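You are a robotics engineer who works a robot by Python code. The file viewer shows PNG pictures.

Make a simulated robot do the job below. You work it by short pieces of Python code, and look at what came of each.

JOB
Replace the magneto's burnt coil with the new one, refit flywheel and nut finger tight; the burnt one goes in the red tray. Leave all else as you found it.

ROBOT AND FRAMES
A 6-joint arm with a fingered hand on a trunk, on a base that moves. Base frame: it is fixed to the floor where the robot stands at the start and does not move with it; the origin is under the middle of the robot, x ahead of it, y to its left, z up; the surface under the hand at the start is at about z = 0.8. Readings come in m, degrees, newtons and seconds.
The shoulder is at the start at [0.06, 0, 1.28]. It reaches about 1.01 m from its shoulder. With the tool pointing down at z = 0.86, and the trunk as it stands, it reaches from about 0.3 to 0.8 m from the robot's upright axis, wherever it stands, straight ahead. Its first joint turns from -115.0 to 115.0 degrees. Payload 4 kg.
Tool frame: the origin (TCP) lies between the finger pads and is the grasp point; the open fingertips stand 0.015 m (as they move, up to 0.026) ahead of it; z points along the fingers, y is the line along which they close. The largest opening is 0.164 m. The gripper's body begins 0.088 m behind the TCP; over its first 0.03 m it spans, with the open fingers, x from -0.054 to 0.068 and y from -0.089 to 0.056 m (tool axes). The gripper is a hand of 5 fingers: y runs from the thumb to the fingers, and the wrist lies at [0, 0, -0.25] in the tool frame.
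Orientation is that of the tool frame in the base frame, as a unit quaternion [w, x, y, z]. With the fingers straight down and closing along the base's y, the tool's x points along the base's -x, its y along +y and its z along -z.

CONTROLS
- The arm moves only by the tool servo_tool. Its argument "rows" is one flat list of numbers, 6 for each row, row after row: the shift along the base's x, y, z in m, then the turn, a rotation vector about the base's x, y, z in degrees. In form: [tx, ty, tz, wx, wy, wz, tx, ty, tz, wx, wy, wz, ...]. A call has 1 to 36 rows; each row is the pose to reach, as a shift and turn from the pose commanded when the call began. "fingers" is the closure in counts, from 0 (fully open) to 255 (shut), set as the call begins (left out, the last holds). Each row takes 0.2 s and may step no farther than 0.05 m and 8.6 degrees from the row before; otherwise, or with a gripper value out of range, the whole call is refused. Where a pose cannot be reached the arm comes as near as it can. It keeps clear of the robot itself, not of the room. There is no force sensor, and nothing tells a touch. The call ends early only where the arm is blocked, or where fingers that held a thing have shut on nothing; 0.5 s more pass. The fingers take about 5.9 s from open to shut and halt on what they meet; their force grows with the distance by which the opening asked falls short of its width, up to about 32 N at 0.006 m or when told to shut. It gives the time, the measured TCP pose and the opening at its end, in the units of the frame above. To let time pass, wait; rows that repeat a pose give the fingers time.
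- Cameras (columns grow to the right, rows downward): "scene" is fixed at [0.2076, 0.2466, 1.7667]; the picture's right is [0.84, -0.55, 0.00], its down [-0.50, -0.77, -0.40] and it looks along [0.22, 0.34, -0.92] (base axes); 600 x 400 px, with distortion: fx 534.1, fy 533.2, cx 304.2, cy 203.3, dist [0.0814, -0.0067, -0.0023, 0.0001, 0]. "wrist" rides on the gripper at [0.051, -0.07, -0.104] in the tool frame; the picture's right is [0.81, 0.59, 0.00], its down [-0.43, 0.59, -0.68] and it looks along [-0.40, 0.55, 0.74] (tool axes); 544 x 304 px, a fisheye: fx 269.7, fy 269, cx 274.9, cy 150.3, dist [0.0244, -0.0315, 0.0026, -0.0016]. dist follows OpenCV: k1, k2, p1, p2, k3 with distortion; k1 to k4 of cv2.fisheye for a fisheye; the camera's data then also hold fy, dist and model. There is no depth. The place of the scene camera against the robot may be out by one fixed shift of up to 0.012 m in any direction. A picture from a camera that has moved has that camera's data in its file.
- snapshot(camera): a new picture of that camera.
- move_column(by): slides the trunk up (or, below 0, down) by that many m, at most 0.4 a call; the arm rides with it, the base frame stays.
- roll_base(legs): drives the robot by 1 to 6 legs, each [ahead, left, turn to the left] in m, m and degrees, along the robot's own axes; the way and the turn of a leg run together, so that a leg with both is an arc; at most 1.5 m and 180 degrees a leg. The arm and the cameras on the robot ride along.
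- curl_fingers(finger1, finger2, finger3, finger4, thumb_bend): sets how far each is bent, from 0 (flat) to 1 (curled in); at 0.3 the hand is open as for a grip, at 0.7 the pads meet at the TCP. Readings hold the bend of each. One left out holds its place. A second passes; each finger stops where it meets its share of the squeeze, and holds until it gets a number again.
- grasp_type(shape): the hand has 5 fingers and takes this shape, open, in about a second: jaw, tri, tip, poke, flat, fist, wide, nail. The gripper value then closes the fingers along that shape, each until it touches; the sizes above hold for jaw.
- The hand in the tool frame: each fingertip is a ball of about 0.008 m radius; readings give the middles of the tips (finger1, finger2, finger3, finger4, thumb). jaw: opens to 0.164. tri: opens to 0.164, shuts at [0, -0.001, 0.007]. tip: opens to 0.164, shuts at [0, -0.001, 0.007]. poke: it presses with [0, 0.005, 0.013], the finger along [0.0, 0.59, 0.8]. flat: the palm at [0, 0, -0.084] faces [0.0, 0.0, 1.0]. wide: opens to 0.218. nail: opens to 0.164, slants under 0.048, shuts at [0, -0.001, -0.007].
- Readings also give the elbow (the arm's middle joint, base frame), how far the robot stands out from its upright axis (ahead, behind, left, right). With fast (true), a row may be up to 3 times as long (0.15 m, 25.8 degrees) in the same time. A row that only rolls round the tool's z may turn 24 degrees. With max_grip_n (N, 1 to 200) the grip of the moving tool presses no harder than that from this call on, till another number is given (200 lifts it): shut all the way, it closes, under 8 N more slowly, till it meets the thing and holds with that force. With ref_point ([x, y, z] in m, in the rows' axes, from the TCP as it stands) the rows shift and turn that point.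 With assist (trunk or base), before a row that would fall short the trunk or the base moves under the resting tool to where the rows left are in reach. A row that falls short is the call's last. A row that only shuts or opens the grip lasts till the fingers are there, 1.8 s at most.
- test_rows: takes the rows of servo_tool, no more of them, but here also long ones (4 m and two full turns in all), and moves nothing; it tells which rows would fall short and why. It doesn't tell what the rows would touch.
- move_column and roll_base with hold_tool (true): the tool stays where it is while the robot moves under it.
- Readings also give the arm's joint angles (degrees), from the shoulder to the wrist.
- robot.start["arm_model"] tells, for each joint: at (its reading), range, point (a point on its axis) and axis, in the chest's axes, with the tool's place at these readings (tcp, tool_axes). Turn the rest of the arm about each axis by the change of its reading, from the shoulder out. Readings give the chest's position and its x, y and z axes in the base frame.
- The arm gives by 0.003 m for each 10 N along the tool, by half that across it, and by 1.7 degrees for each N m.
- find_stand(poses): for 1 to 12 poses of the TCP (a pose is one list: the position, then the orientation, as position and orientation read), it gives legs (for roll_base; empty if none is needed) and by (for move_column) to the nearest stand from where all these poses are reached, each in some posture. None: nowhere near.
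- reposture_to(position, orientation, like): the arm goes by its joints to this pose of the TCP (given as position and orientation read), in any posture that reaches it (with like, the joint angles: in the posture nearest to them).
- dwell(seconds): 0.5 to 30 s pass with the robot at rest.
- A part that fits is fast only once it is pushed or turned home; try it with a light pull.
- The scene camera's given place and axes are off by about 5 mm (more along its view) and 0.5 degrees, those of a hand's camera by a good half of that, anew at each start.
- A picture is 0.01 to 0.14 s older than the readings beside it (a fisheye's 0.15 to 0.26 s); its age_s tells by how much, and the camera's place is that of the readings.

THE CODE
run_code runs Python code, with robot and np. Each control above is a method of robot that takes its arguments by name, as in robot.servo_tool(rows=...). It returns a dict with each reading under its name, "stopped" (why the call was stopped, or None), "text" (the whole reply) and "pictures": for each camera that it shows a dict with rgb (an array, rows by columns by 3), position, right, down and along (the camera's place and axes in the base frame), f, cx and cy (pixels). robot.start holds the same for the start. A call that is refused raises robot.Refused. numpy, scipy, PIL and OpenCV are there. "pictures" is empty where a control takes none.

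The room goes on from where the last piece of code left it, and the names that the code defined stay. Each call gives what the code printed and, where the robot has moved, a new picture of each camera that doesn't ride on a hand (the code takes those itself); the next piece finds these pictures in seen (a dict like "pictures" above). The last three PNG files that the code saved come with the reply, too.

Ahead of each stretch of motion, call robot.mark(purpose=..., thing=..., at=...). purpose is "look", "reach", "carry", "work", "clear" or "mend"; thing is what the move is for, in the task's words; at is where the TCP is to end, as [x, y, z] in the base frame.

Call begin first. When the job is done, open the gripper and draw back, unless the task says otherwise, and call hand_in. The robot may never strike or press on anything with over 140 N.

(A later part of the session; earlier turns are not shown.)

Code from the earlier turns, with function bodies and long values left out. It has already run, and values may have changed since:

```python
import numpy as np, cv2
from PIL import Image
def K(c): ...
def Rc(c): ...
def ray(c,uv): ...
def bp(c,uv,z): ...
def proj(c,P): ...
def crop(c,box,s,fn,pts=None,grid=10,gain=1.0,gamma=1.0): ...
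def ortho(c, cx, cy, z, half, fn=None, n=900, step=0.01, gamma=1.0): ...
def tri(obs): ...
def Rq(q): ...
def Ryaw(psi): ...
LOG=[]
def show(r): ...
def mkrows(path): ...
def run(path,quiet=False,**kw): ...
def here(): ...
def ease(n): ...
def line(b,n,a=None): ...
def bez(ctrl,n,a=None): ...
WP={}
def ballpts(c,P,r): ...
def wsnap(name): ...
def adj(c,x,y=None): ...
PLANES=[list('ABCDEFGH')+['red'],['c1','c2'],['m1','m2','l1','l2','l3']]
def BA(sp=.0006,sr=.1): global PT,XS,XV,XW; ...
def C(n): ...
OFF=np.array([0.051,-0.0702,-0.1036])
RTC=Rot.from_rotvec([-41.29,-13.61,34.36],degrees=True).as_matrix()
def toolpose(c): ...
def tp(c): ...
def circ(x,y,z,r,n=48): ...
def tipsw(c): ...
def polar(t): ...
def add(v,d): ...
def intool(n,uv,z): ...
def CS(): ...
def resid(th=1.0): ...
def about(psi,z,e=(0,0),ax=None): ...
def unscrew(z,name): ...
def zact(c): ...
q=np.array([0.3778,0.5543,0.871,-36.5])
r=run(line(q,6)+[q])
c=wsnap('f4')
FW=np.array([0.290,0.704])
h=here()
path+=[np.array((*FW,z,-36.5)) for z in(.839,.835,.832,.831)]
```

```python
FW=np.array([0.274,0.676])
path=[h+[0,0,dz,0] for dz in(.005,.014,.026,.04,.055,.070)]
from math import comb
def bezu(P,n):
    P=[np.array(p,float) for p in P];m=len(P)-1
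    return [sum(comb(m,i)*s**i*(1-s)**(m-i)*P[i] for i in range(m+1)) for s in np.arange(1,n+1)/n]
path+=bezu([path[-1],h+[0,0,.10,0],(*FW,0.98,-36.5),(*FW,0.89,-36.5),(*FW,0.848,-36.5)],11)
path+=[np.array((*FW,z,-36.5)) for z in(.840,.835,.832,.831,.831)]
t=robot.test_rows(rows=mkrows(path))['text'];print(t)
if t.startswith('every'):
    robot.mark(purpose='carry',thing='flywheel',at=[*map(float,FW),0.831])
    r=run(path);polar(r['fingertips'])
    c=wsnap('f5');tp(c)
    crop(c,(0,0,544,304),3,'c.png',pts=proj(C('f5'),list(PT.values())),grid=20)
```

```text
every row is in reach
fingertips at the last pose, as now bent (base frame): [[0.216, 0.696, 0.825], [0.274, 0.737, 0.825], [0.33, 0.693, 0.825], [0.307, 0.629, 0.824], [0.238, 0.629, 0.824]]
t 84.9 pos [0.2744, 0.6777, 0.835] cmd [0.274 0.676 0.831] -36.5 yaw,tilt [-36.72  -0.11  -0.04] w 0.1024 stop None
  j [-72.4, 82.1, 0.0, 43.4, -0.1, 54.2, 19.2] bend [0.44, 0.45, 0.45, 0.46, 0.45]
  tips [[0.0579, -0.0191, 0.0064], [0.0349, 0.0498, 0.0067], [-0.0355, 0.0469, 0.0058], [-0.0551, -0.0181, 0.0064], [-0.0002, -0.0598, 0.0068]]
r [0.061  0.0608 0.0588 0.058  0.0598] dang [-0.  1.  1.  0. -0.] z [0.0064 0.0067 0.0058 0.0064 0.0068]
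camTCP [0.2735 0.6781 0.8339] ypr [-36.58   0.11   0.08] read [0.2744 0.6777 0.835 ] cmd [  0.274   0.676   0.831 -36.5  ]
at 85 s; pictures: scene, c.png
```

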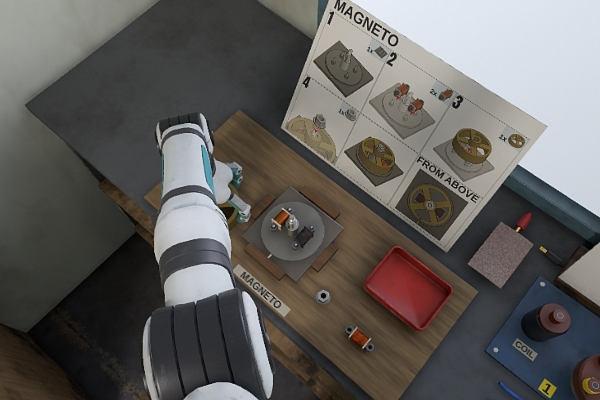

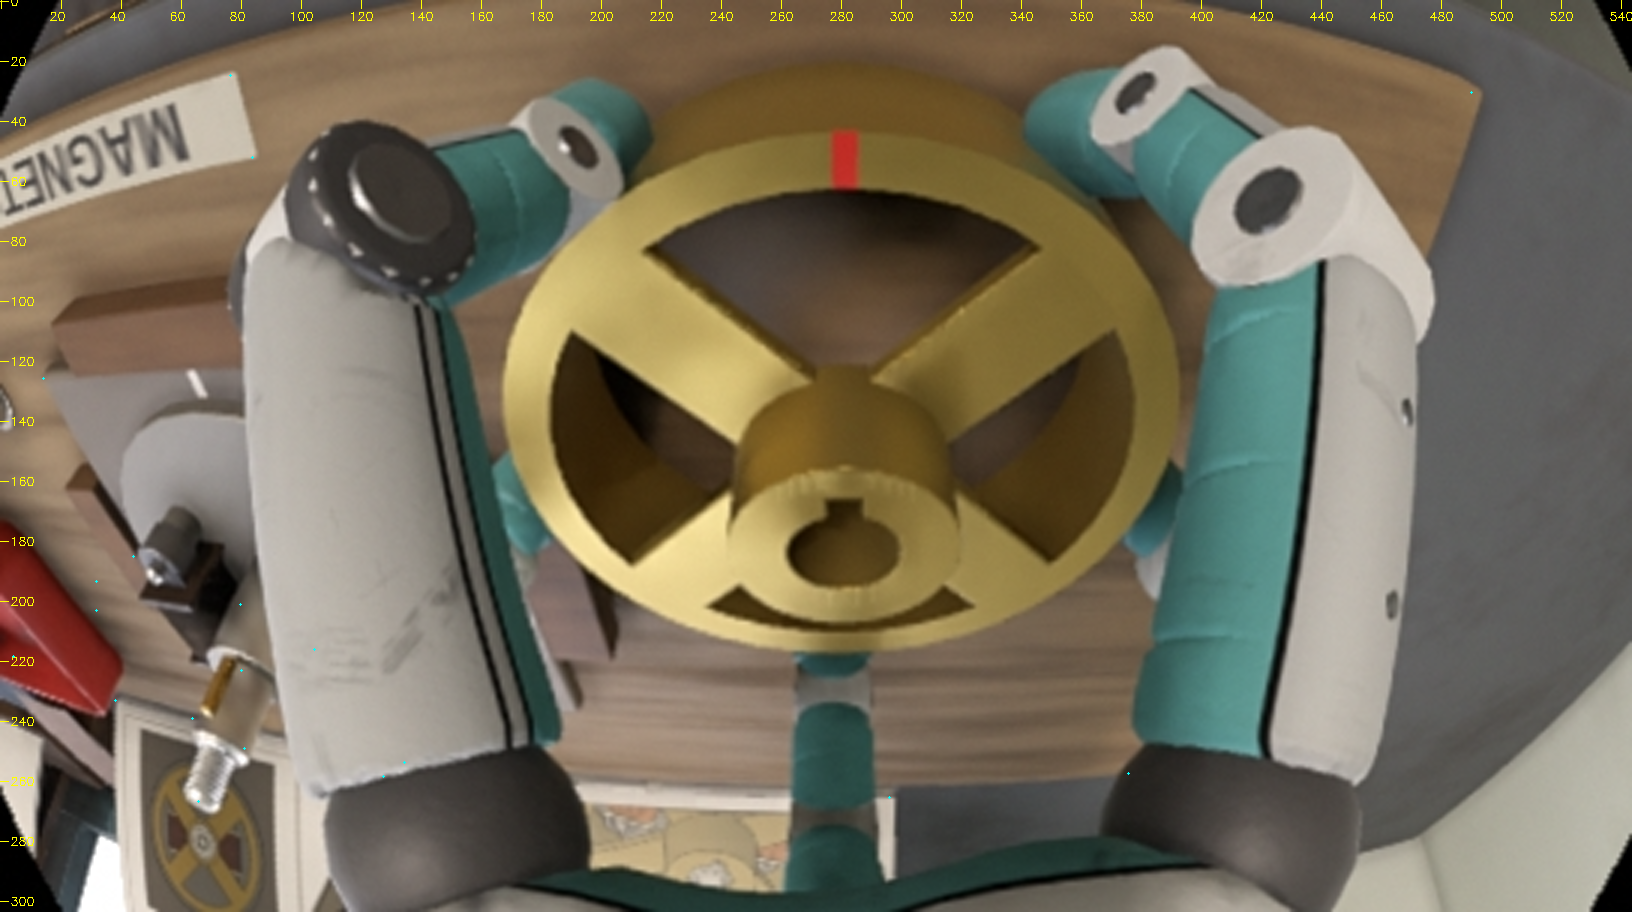

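```python
S1=adj(dict(seen['scene']),XS)
crop(S1,(255,190,335,270),14,'a.png',gamma=.7)
print(tri([(CS(),(348.8,328.9)),(C('p3'),(418,82.3))]))
print(tri([(CS(),(369.7,346.6)),(C('p3'),(487.3,35.5))]))
add('p3',{'h1':(418,82.3),'h2':(487.3,35.5),'l2':(296,190.3),'l3':(311.7,200),'k1':(429.3,60.3),'k2':(443.5,96),'k3':(476.5,28.5),'k4':(488,66),'k1b':(408.5,42.3),'k3b':(452.3,13.7)})
add('S',{'h1':(348.8,328.9),'h2':(369.7,346.6),'k1':(356.3,327),'k2':(348.8,336.3),'k3':(370.2,337.6),'k4':(362.2,347.4)})
add('f5',{'l4':(77.7,23.3),'l1':(85,51.3),'m2':(493.3,29.5),'sheet':(37.7,232.3),'sh2':(297.7,261)})
Image.fromarray(np.hstack([crop(WP['n13'],(450,115,510,165),12,None),crop(WP['f1'],(10,0,70,50),12,None)])).save('b.png')
Image.fromarray(np.hstack([crop(WP['f5'],(25,150,125,280),8,None,gamma=.7)])).save('c.png')
```

```text
(array([0.3616, 0.3444, 0.8264]), [0.0, 0.0])
(array([0.3743, 0.3009, 0.826 ]), [0.0004, 0.0004])
at 85 s; pictures: a.png, b.png, c.png
```

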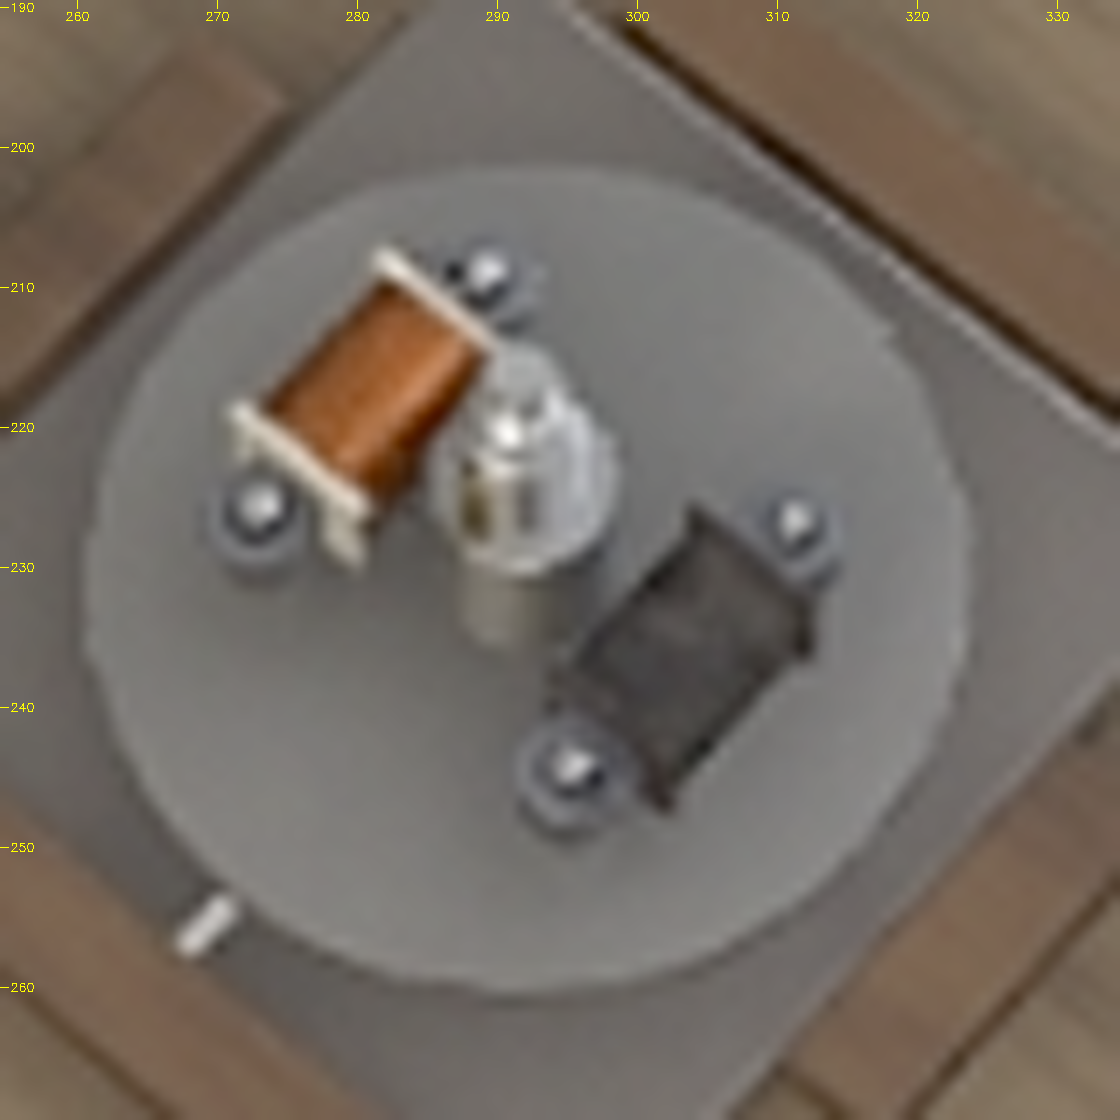

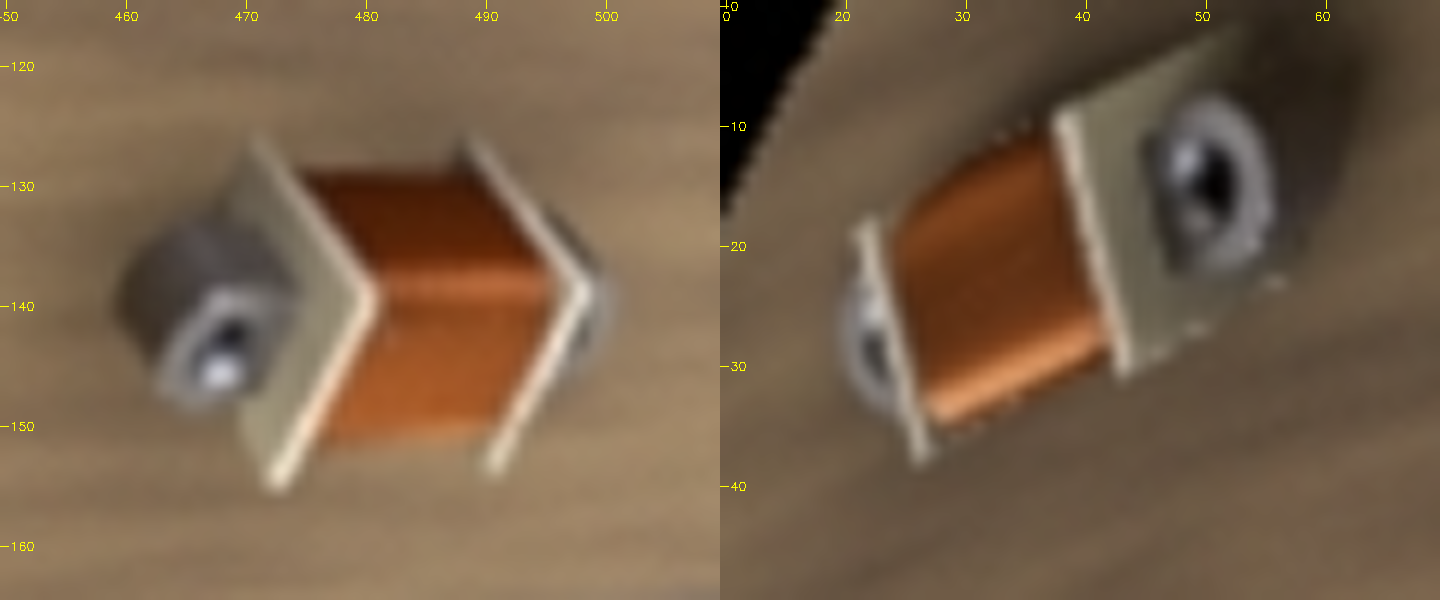

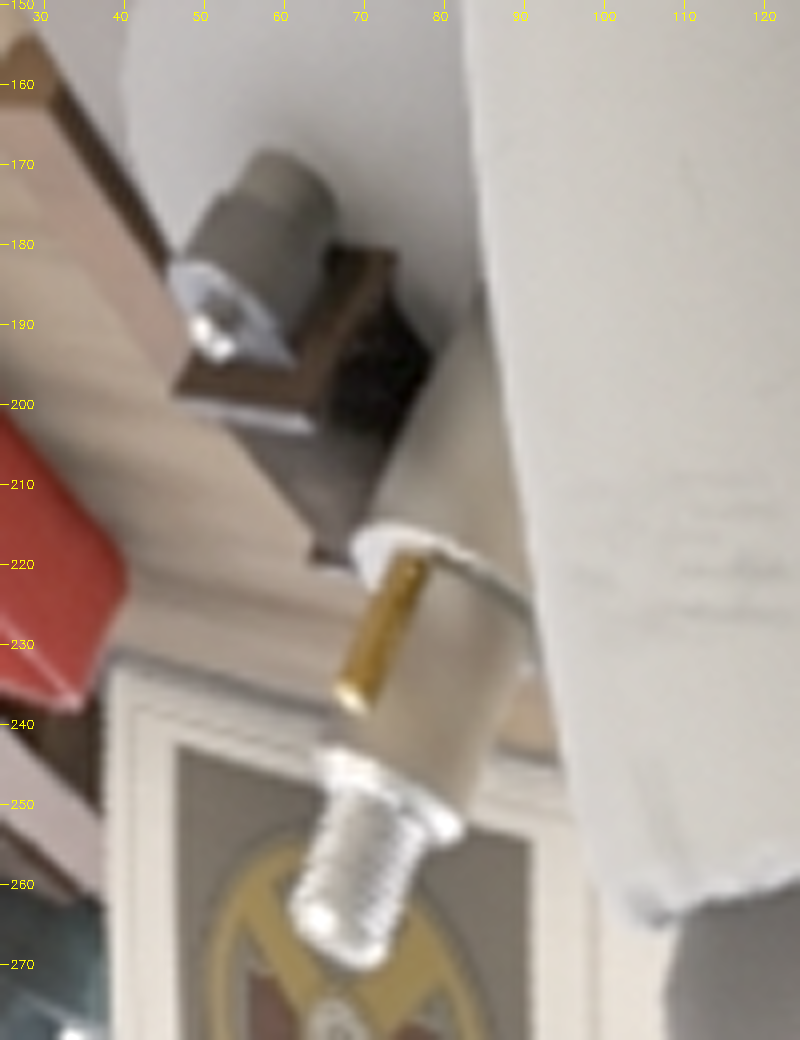

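```python
add('n13',{'h1':(468.2,143.7),'k1':(480.3,139),'k2':(472.5,155),'k3':(498,138.3),'k4':(490.3,153.7),'k1b':(470.8,126),'k3b':(488.7,126),'m2':(82.3,182),'l1':(247.3,168.7),'l4':(249.3,179.7)})
add('f1',{'h1':(50.2,15),'k1':(43.3,30.7),'k2':(38.2,8.7),'k3':(26.3,38),'k4':(21.6,17.7)})
PLANES+=[['h1','h2'],['k1','k2','k3','k4']];PLANES[2]+=['k1b','k3b']
sd=BA(sr=.15);resid()
for k in PT: print(k,PT[k],sd[k])
S1=adj(dict(seen['scene']),XS)
V=np.array([np.cos(np.radians(16)),np.sin(np.radians(16))]);U=np.array([-V[1],V[0]])
st=tri([(S1,(291.5,216)),(C('f5'),(66,267.5))]);print('stud',st)
AX=bp(S1,[(291.5,216.2)],PT['stud'][2])[:2];print(AX, bp(C('f1'),[(278.7,118)],PT['stud'][2]), bp(C('f4'),[(280,185)],PT['stud'][2]))
for nm,a,b in(('pin near',(295.5,244.2),(51,193)),('cheek near out',(302.3,246.8),(46,198.5)),('cheek near in',(294,238.5),(64,202.5)),('cheek far out',(312.7,233.7),(63,218.5)),('key top',(288,222.5),(68,237))):
    P,e=tri([(S1,a),(C('f5'),b)]);print(nm,P,e,(P[:2]-AX)@V,(P[:2]-AX)@U)
for uv in((295.5,244.2),(311.3,226.7),(273,225.6),(289.2,208.8)):
    P=bp(S1,[uv],.845);print(P,(P[:2]-AX)@V,(P[:2]-AX)@U)
```

```text
cost 49.31807908845673 162 XW [-0.0015 -0.0024 -0.0018] [ 0.0011 -0.097   0.0148] sd [0.0005 0.0016 0.0017] XS [ 0.0026  0.0073 -0.007 ] [-0.0265 -0.3466 -0.1363]
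sh2 f5 [-0.   2.3]
A [0.3424 0.5855 0.8593] [0.0005 0.0005 0.0025]
B [0.3926 0.6003 0.8593] [0.0004 0.0004 0.0024]
C [0.4088 0.5915 0.8592] [0.0004 0.0004 0.0025]
D [0.4233 0.5414 0.8594] [0.0004 0.0005 0.0024]
E [0.414  0.5252 0.8593] [0.0006 0.0006 0.0025]
F [0.3643 0.5105 0.8593] [0.0005 0.0005 0.0024]
G [0.3477 0.519  0.8592] [0.0005 0.0005 0.0024]
H [0.333  0.5692 0.8592] [0.0005 0.0005 0.0024]
stud [0.3783 0.5552 0.8919] [0.0004 0.0004 0.0024]
red [0.3288 0.5406 0.8593] [0.0005 0.0005 0.0024]
c1 [0.4635 0.5094 0.8165] [0.0005 0.0006 0.0026]
c2 [0.3312 0.4705 0.8165] [0.0006 0.0007 0.0025]
sheet [0.6023 0.3651 0.8026] [0.0009 0.001  0.0025]
m1 [0.5986 0.2763 0.8095] [0.001  0.0012 0.0024]
m2 [0.173  0.7767 0.8095] [0.0009 0.0011 0.0024]
l1 [0.2597 0.5573 0.8098] [0.0005 0.0004 0.0024]
l2 [0.2964 0.4327 0.8099] [0.0005 0.0005 0.0024]
l3 [0.28   0.4267 0.8098] [0.0006 0.0006 0.0024]
bolt [0.5574 0.1819 0.8078] [0.0009 0.0011 0.0025]
sh2 [0.4835 0.7697 0.8023] [0.001  0.001  0.0025]
l4 [0.2426 0.5523 0.8097] [0.0006 0.0005 0.0024]
m3 [0.4313 0.8524 0.8098] [0.0013 0.0018 0.0024]
h1 [0.361  0.3442 0.8255] [0.0006 0.0007 0.0025]
h2 [0.374  0.3008 0.8255] [0.0007 0.0009 0.0025]
k1 [0.3742 0.3391 0.8312] [0.0006 0.0007 0.0024]
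k2 [0.3527 0.3335 0.8314] [0.0006 0.0007 0.0024]
k3 [0.3825 0.3117 0.8313] [0.0006 0.0009 0.0024]
k4 [0.361  0.3056 0.8313] [0.0007 0.0009 0.0024]
k1b [0.3742 0.3395 0.8098] [0.0006 0.0007 0.0024]
k3b [0.3824 0.3114 0.8097] [0.0007 0.0009 0.0024]
stud (array([0.378 , 0.5545, 0.8934]), [0.0001, 0.0001])
[0.378  0.5546] [0.3774 0.5546 0.8919] [0.3816 0.5561 0.8919]
pin near [0.3645 0.5216 0.8445] [0.001, 0.001] -0.02204881146095822 -0.028021179947117374
cheek near out [0.3732 0.5116 0.8455] [0.0026, 0.0026] -0.016479440328161947 -0.0400811413288163
cheek near in [0.3688 0.5333 0.8455] [0.0023, 0.0023] -0.014691887378232822 -0.01800710041088284
cheek far out [0.4017 0.5211 0.8458] [0.0007, 0.0007] 0.013512482376293024 -0.038792033412759754
key top [0.369  0.5532 0.8736] [0.0012, 0.0012] -0.00904182220564057 0.0011140989582323997
[0.3637 0.5207 0.845 ] -0.023065486119995295 -0.028692676395981945
[0.4068 0.5337 0.845 ] 0.021930293374614503 -0.028028053792018493
[0.3483 0.5743 0.845 ] -0.023122220514085676 0.02708265332848716
[0.3917 0.5867 0.845 ] 0.02198895180121069 0.027034401984991758
at 85 s; pictures: none, as the robot has not moved
```

```python
AX=np.array([0.3777,0.5546])
BC=AX-0.0275*U
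print(BC)
robot.mark(purpose='clear',thing='flywheel',at=[*map(float,FW),0.833])
q=np.array([*FW,0.8335,-36.5])
r=run([q]*4,fingers=55,quiet=True);polar(r['fingertips'])
c=wsnap('f6');tp(c)
robot.mark(purpose='reach',thing='burnt coil',at=[*map(float,BC),0.844])
h=here()
path=[h+[0,0,dz,0] for dz in(.004,.012,.024,.038)]
q=about(106,0.915,ax=BC)
path+=bez([(*FW,0.94,11),about(58,0.96,ax=BC),q],21,a=path[-1])
r=run(path+[q],quiet=True)
r=robot.grasp_type(shape='tri');LOG.append(r);show(r)
c=wsnap('b1');tp(c)
crop(c,(0,0,544,304),3,'c.png',pts=proj(C('b1'),list(PT.values())),grid=20)
ortho(C('b1'),.382,.545,.845,.06,'a.png',n=1000,step=.01,gamma=.7)
```

```text
[0.3853 0.5282]
r [0.0723 0.0722 0.0732 0.0728 0.0716] dang [ 0. -0. -0. -0.  0.] z [0.0071 0.0069 0.0071 0.0072 0.0072]
camTCP [0.2715 0.6771 0.833 ] ypr [-36.56   0.25   0.15] read [0.2738 0.6765 0.8333] cmd [  0.274    0.676    0.8335 -36.5   ]
t 92.5 pos [0.3863, 0.5281, 0.9163] cmd [0.3848 0.5274 0.915 ] 106.0 yaw,tilt [106.01   0.34   0.12] w 0.1625 stop None
  j [-58.2, 56.7, 0.0, 81.0, 0.4, 42.2, -138.1] bend [0.1, 0.3, 0.3, 0.08, 0.31]
  tips [[0.1089, -0.035, -0.0079], [0.0532, 0.0728, 0.0065], [-0.0529, 0.0733, 0.0066], [-0.1102, -0.0364, -0.0073], [0.0001, -0.0898, 0.007]]
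camTCP [0.3854 0.5288 0.9152] ypr [106.19   0.06  -0.07] read [0.3863 0.5281 0.9163] cmd [  0.3848   0.5274   0.915  106.    ]
at 93 s; pictures: scene, c.png, a.png
```

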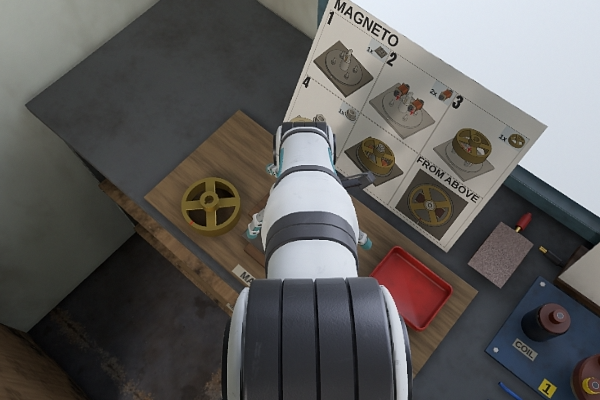

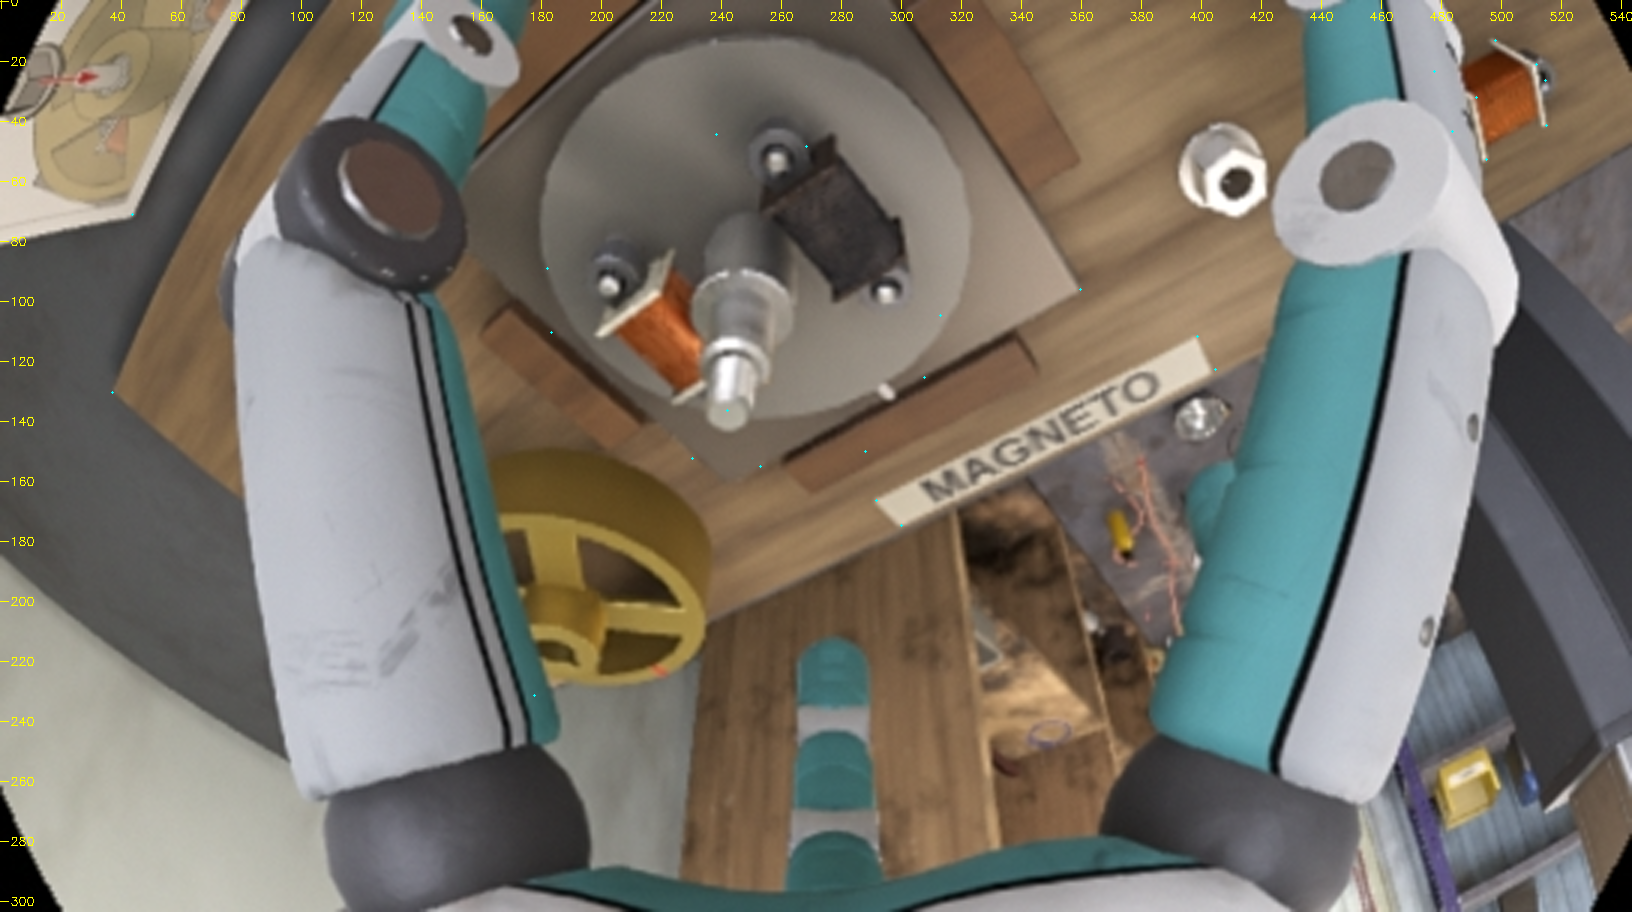

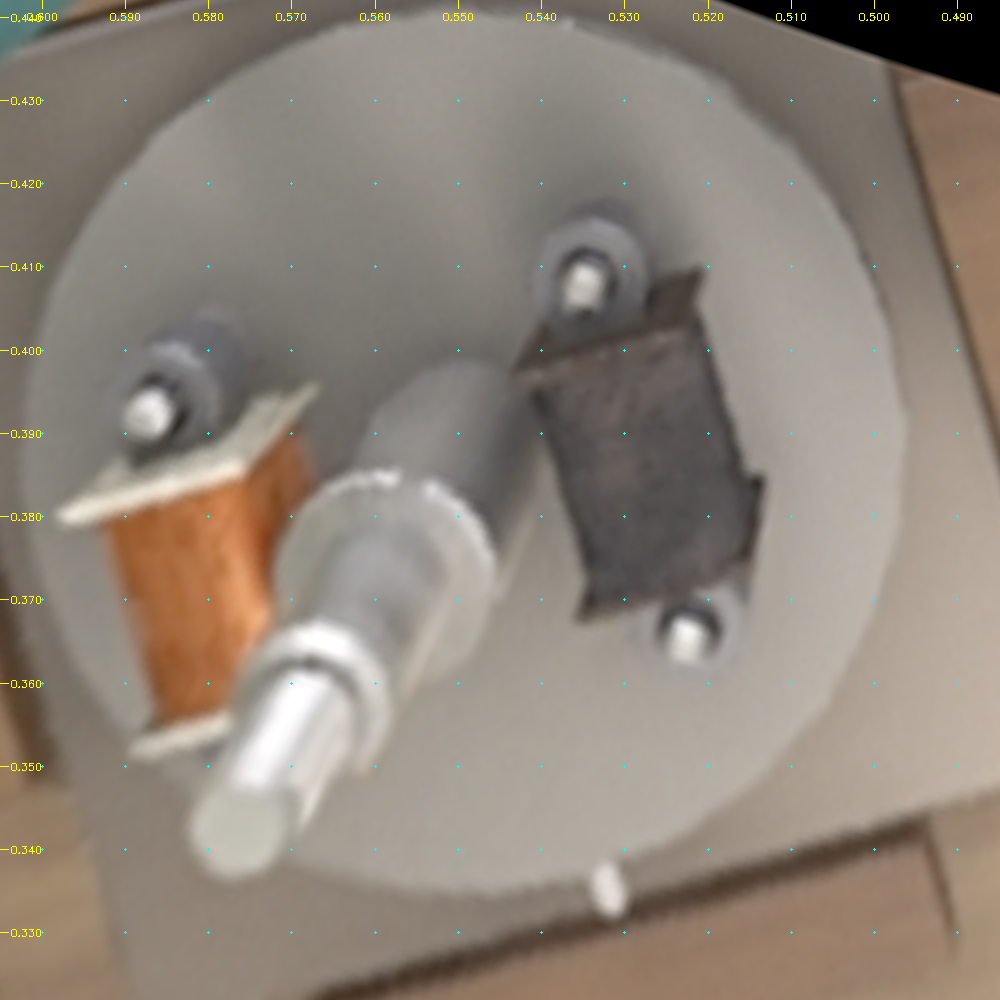

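```python
robot.mark(purpose='reach',thing='burnt coil',at=[*map(float,BC),0.841])
q=about(106,0.8405,ax=BC)
r=run(line(q,14)+[q,q,q],fingers=140);polar(r['fingertips'])
c=wsnap('b2');tp(c)
def coilpts(xy,ztop,az):
    a=np.array([np.cos(np.radians(az)),np.sin(np.radians(az)),0]);b=np.array([-a[1],a[0],0]);o=np.r_[xy,ztop]
    P=[circ(*(o+s*.0226*a)[:2],ztop-.006,.0075,24) for s in(1,-1)]
    for s in(1,-1): P.append(np.array([o+s*.0143*a+t*b for t in np.linspace(-.011,.011,9)]))
    return np.vstack(P)
cc=C('b2')
crop(cc,(170,40,380,220),7,'a.png',pts=np.vstack([ballpts(cc,P,.008) for P in tipsw(c)]+[proj(cc,coilpts([.3853,.5288],.845,16))]),gamma=.8)
```

```text
t 96.2 pos [0.3835, 0.5294, 0.8409] cmd [0.3848 0.5274 0.8405] 106.0 yaw,tilt [106.01   0.27   0.21] w 0.073 stop None
  j [-58.3, 65.8, 0.0, 76.4, 0.6, 37.6, -138.2] bend [0.0, 0.52, 0.52, 0.0, 0.52]
  tips [[0.1128, -0.0364, -0.0113], [0.0263, 0.0362, 0.0063], [-0.0258, 0.0361, 0.0077], [-0.1132, -0.0379, -0.0112], [0.0001, -0.0445, 0.0071]]
r [0.1185 0.0447 0.0444 0.1194 0.0445] dang [ 0.  0. -0.  1.  0.] z [-0.0113  0.0063  0.0077 -0.0112  0.0071]
camTCP [0.3847 0.5267 0.8412] ypr [106.11   0.1   -0.01] read [0.3835 0.5294 0.8409] cmd [  0.3848   0.5274   0.8405 106.    ]
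at 96 s; pictures: scene, a.png
```

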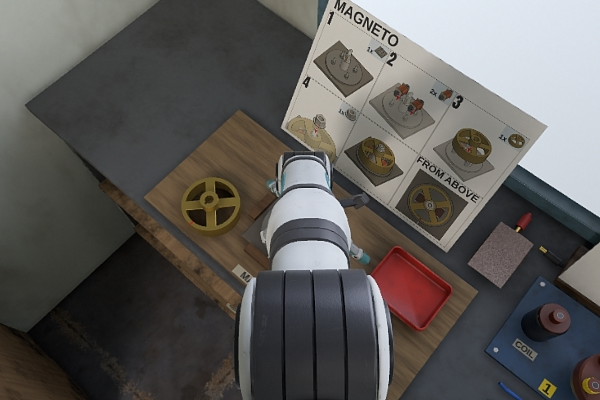

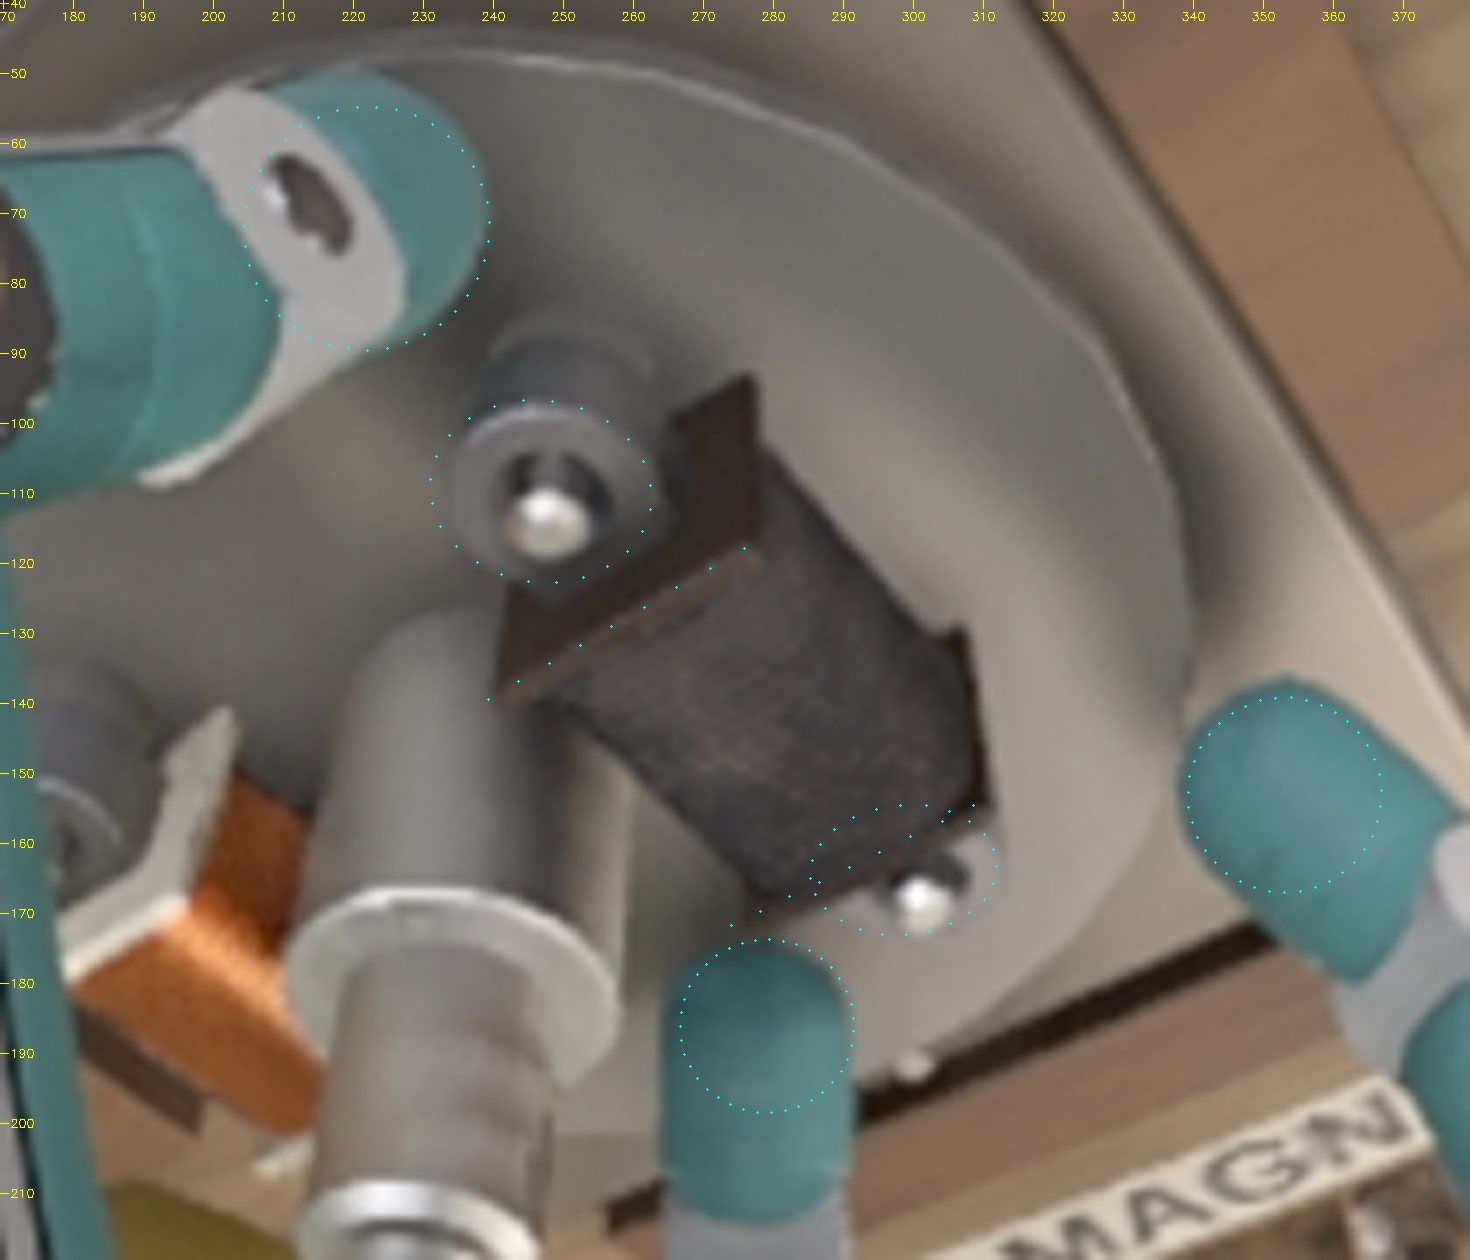

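```python
def TC(n):
    d=dict(WP[n]);d['position']=OFF.copy();d['right'],d['down'],d['along']=RTC.T;return adj(d,XW)
print(bp(TC('b2'),[(249,109.7),(300.5,164.5)],0.002))
q=here()
r=run([q],fingers=225,max_grip_n=16);polar(r['fingertips'])
c=wsnap('b3');tp(c)
crop(c,(170,40,380,220),7,'a.png',gamma=.8)
```

```text
[[-0.0007 -0.0233  0.002 ]
 [-0.0011  0.0221  0.002 ]]
t 97.9 pos [0.3884, 0.5304, 0.8415] cmd [0.3848 0.5274 0.8405] 106.0 yaw,tilt [106.1   -0.25   0.53] w 0.0465 stop None
  j [-58.3, 65.8, 0.0, 76.2, 0.2, 37.2, -137.9] bend [0.15, 0.6, 0.63, 0.17, 0.58]
  tips [[0.1021, -0.0323, -0.0011], [0.0171, 0.0237, 0.004], [-0.0151, 0.0175, 0.0058], [-0.1006, -0.0332, -0.0014], [-0.0006, -0.0308, 0.0063]]
r [0.1071 0.0292 0.0231 0.1059 0.0308] dang [ 0.  0.  5.  0. -1.] z [-0.0011  0.004   0.0058 -0.0014  0.0063]
camTCP [0.3868 0.5291 0.8408] ypr [106.19  -0.37   0.3 ] read [0.3884 0.5304 0.8415] cmd [  0.3848   0.5274   0.8405 106.    ]
at 98 s; pictures: scene, a.png
```

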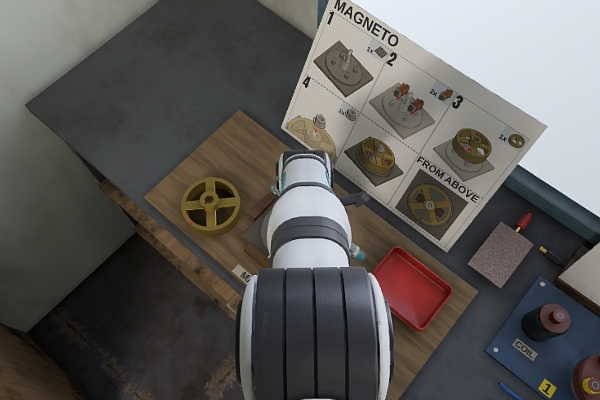

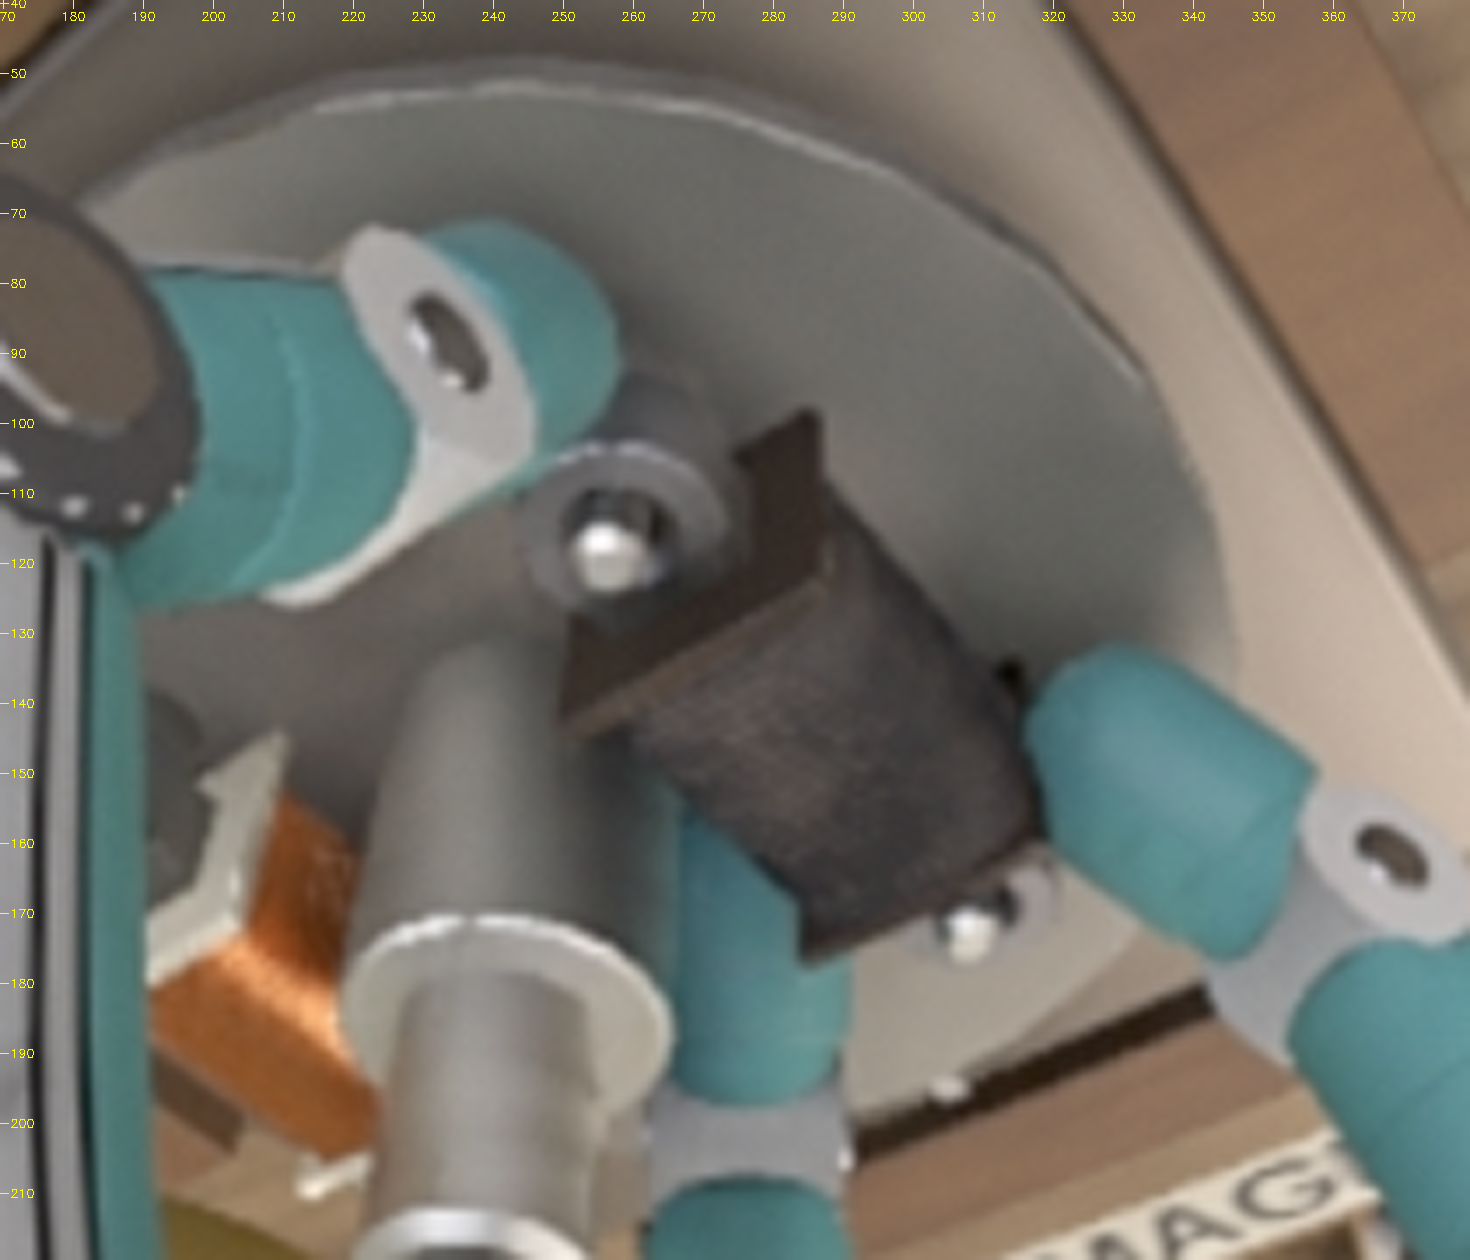

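```python
robot.mark(purpose='mend',thing='burnt coil',at=[*map(float,BC),0.841])
r=robot.curl_fingers(finger2=0.57,finger3=0.57,thumb_bend=0.535);LOG.append(r);show(r);polar(r['fingertips'])
c=wsnap('b4');tp(c)
crop(c,(170,40,380,220),7,'a.png',gamma=.8)
```

```text
t 99.3 pos [0.3871, 0.5284, 0.8418] cmd [0.3848 0.5274 0.8405] 106.0 yaw,tilt [106.1   -0.3    0.21] w 0.0846 stop None
  j [-58.4, 65.7, 0.0, 76.4, -0.3, 37.4, -137.5] bend [0.18, 0.56, 0.56, 0.23, 0.58]
  tips [[0.0993, -0.0322, -0.0003], [0.0232, 0.0299, 0.0043], [-0.0231, 0.0307, 0.0049], [-0.0941, -0.0311, 0.0022], [0.0001, -0.0344, 0.0067]]
r [0.1044 0.0378 0.0384 0.0991 0.0344] dang [ 0. -2.  1.  0.  0.] z [-0.0003  0.0043  0.0049  0.0022  0.0067]
camTCP [0.386  0.5283 0.8417] ypr [106.09  -0.36   0.03] read [0.3871 0.5284 0.8418] cmd [  0.3848   0.5274   0.8405 106.    ]
at 99 s; pictures: scene, a.png
```

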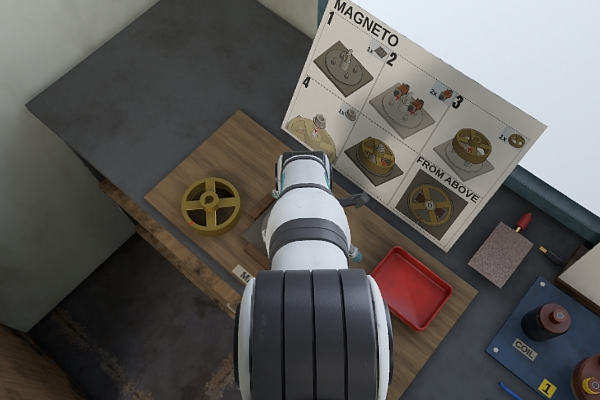

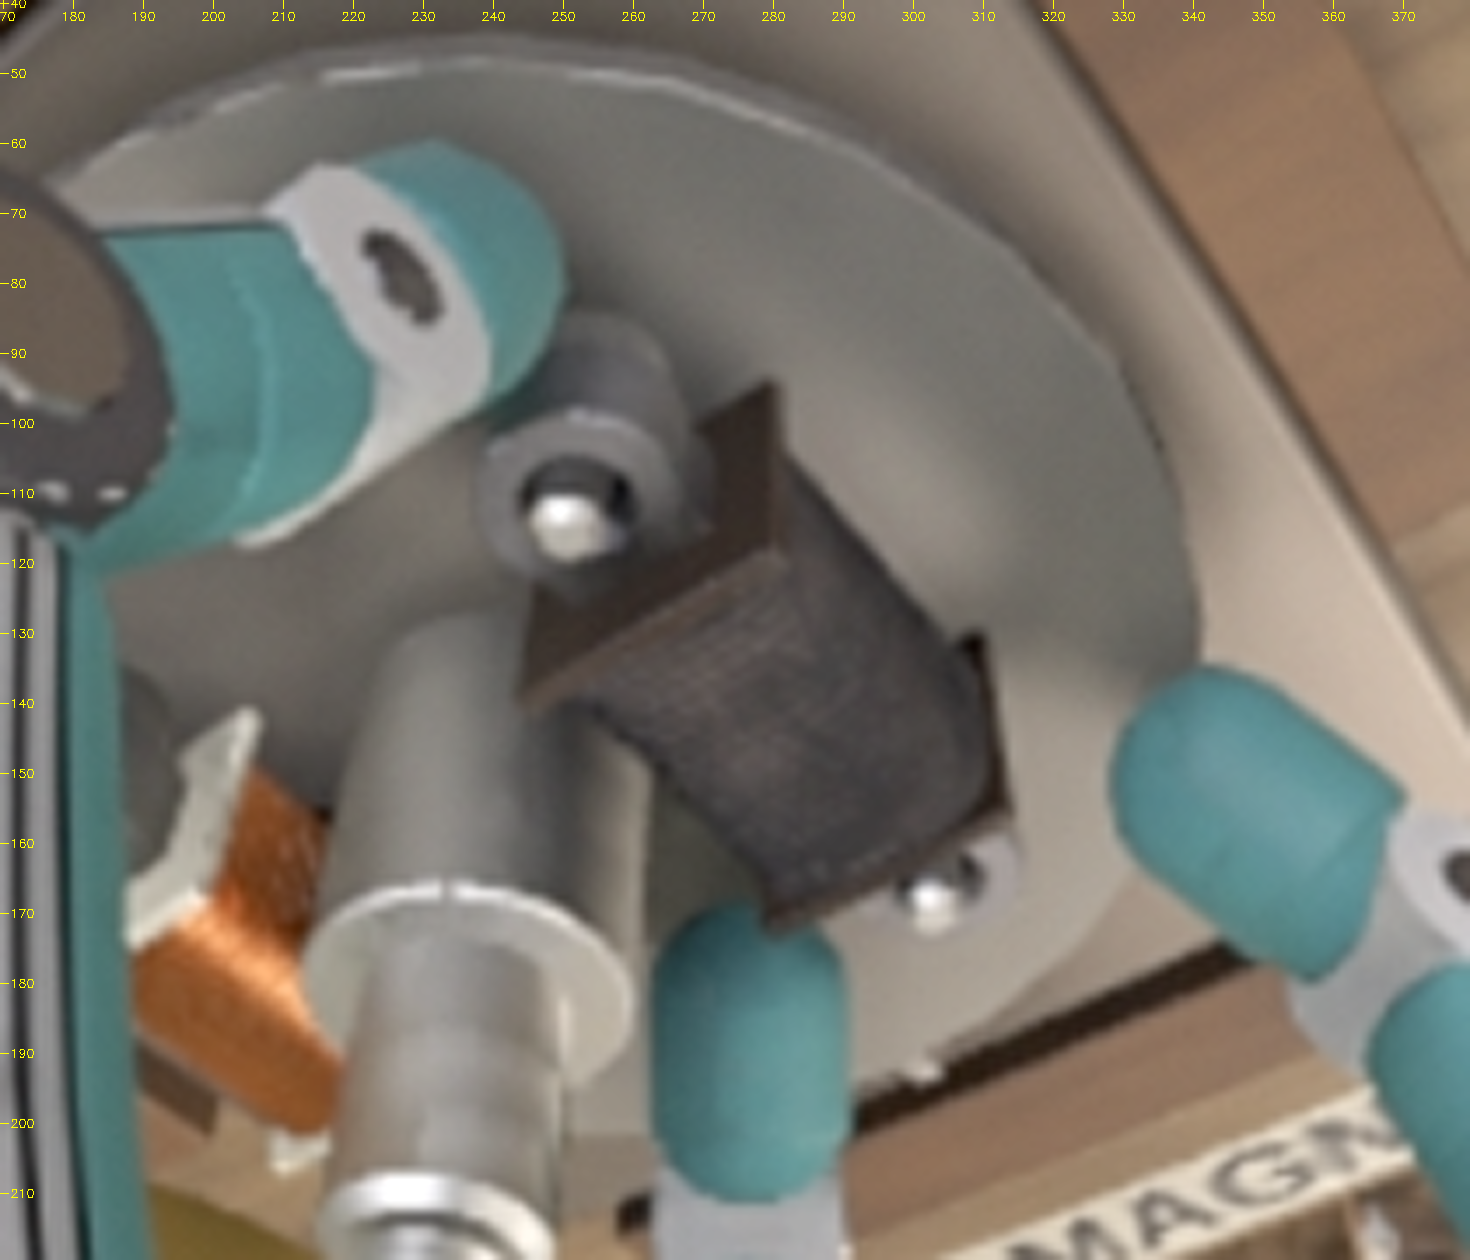

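```python
r=robot.curl_fingers(thumb_bend=0.55);LOG.append(r);show(r);polar(r['fingertips'])
c=wsnap('b5');tp(c)
cc=TC('b5')
crop(c,(170,40,380,220),7,'a.png',gamma=.8,pts=np.vstack([ballpts(cc,P,.008) for P in c['tips']]))
```

```text
t 100.6 pos [0.3841, 0.5286, 0.8402] cmd [0.3848 0.5274 0.8405] 106.0 yaw,tilt [106.01  -0.41  -0.02] w 0.0845 stop None
  j [-58.5, 65.7, 0.0, 76.5, -0.4, 37.4, -137.2] bend [0.18, 0.56, 0.56, 0.23, 0.56]
  tips [[0.0993, -0.0322, -0.0003], [0.0232, 0.0299, 0.0043], [-0.0231, 0.0307, 0.0049], [-0.0941, -0.0311, 0.0022], [-0.0001, -0.037, 0.0074]]
r [0.1044 0.0378 0.0384 0.0991 0.037 ] dang [ 0. -2.  1.  0. -0.] z [-0.0003  0.0043  0.0049  0.0022  0.0074]
camTCP [0.384  0.5274 0.8402] ypr [106.2   -0.49  -0.22] read [0.3841 0.5286 0.8402] cmd [  0.3848   0.5274   0.8405 106.    ]
at 101 s; pictures: scene, a.png
```

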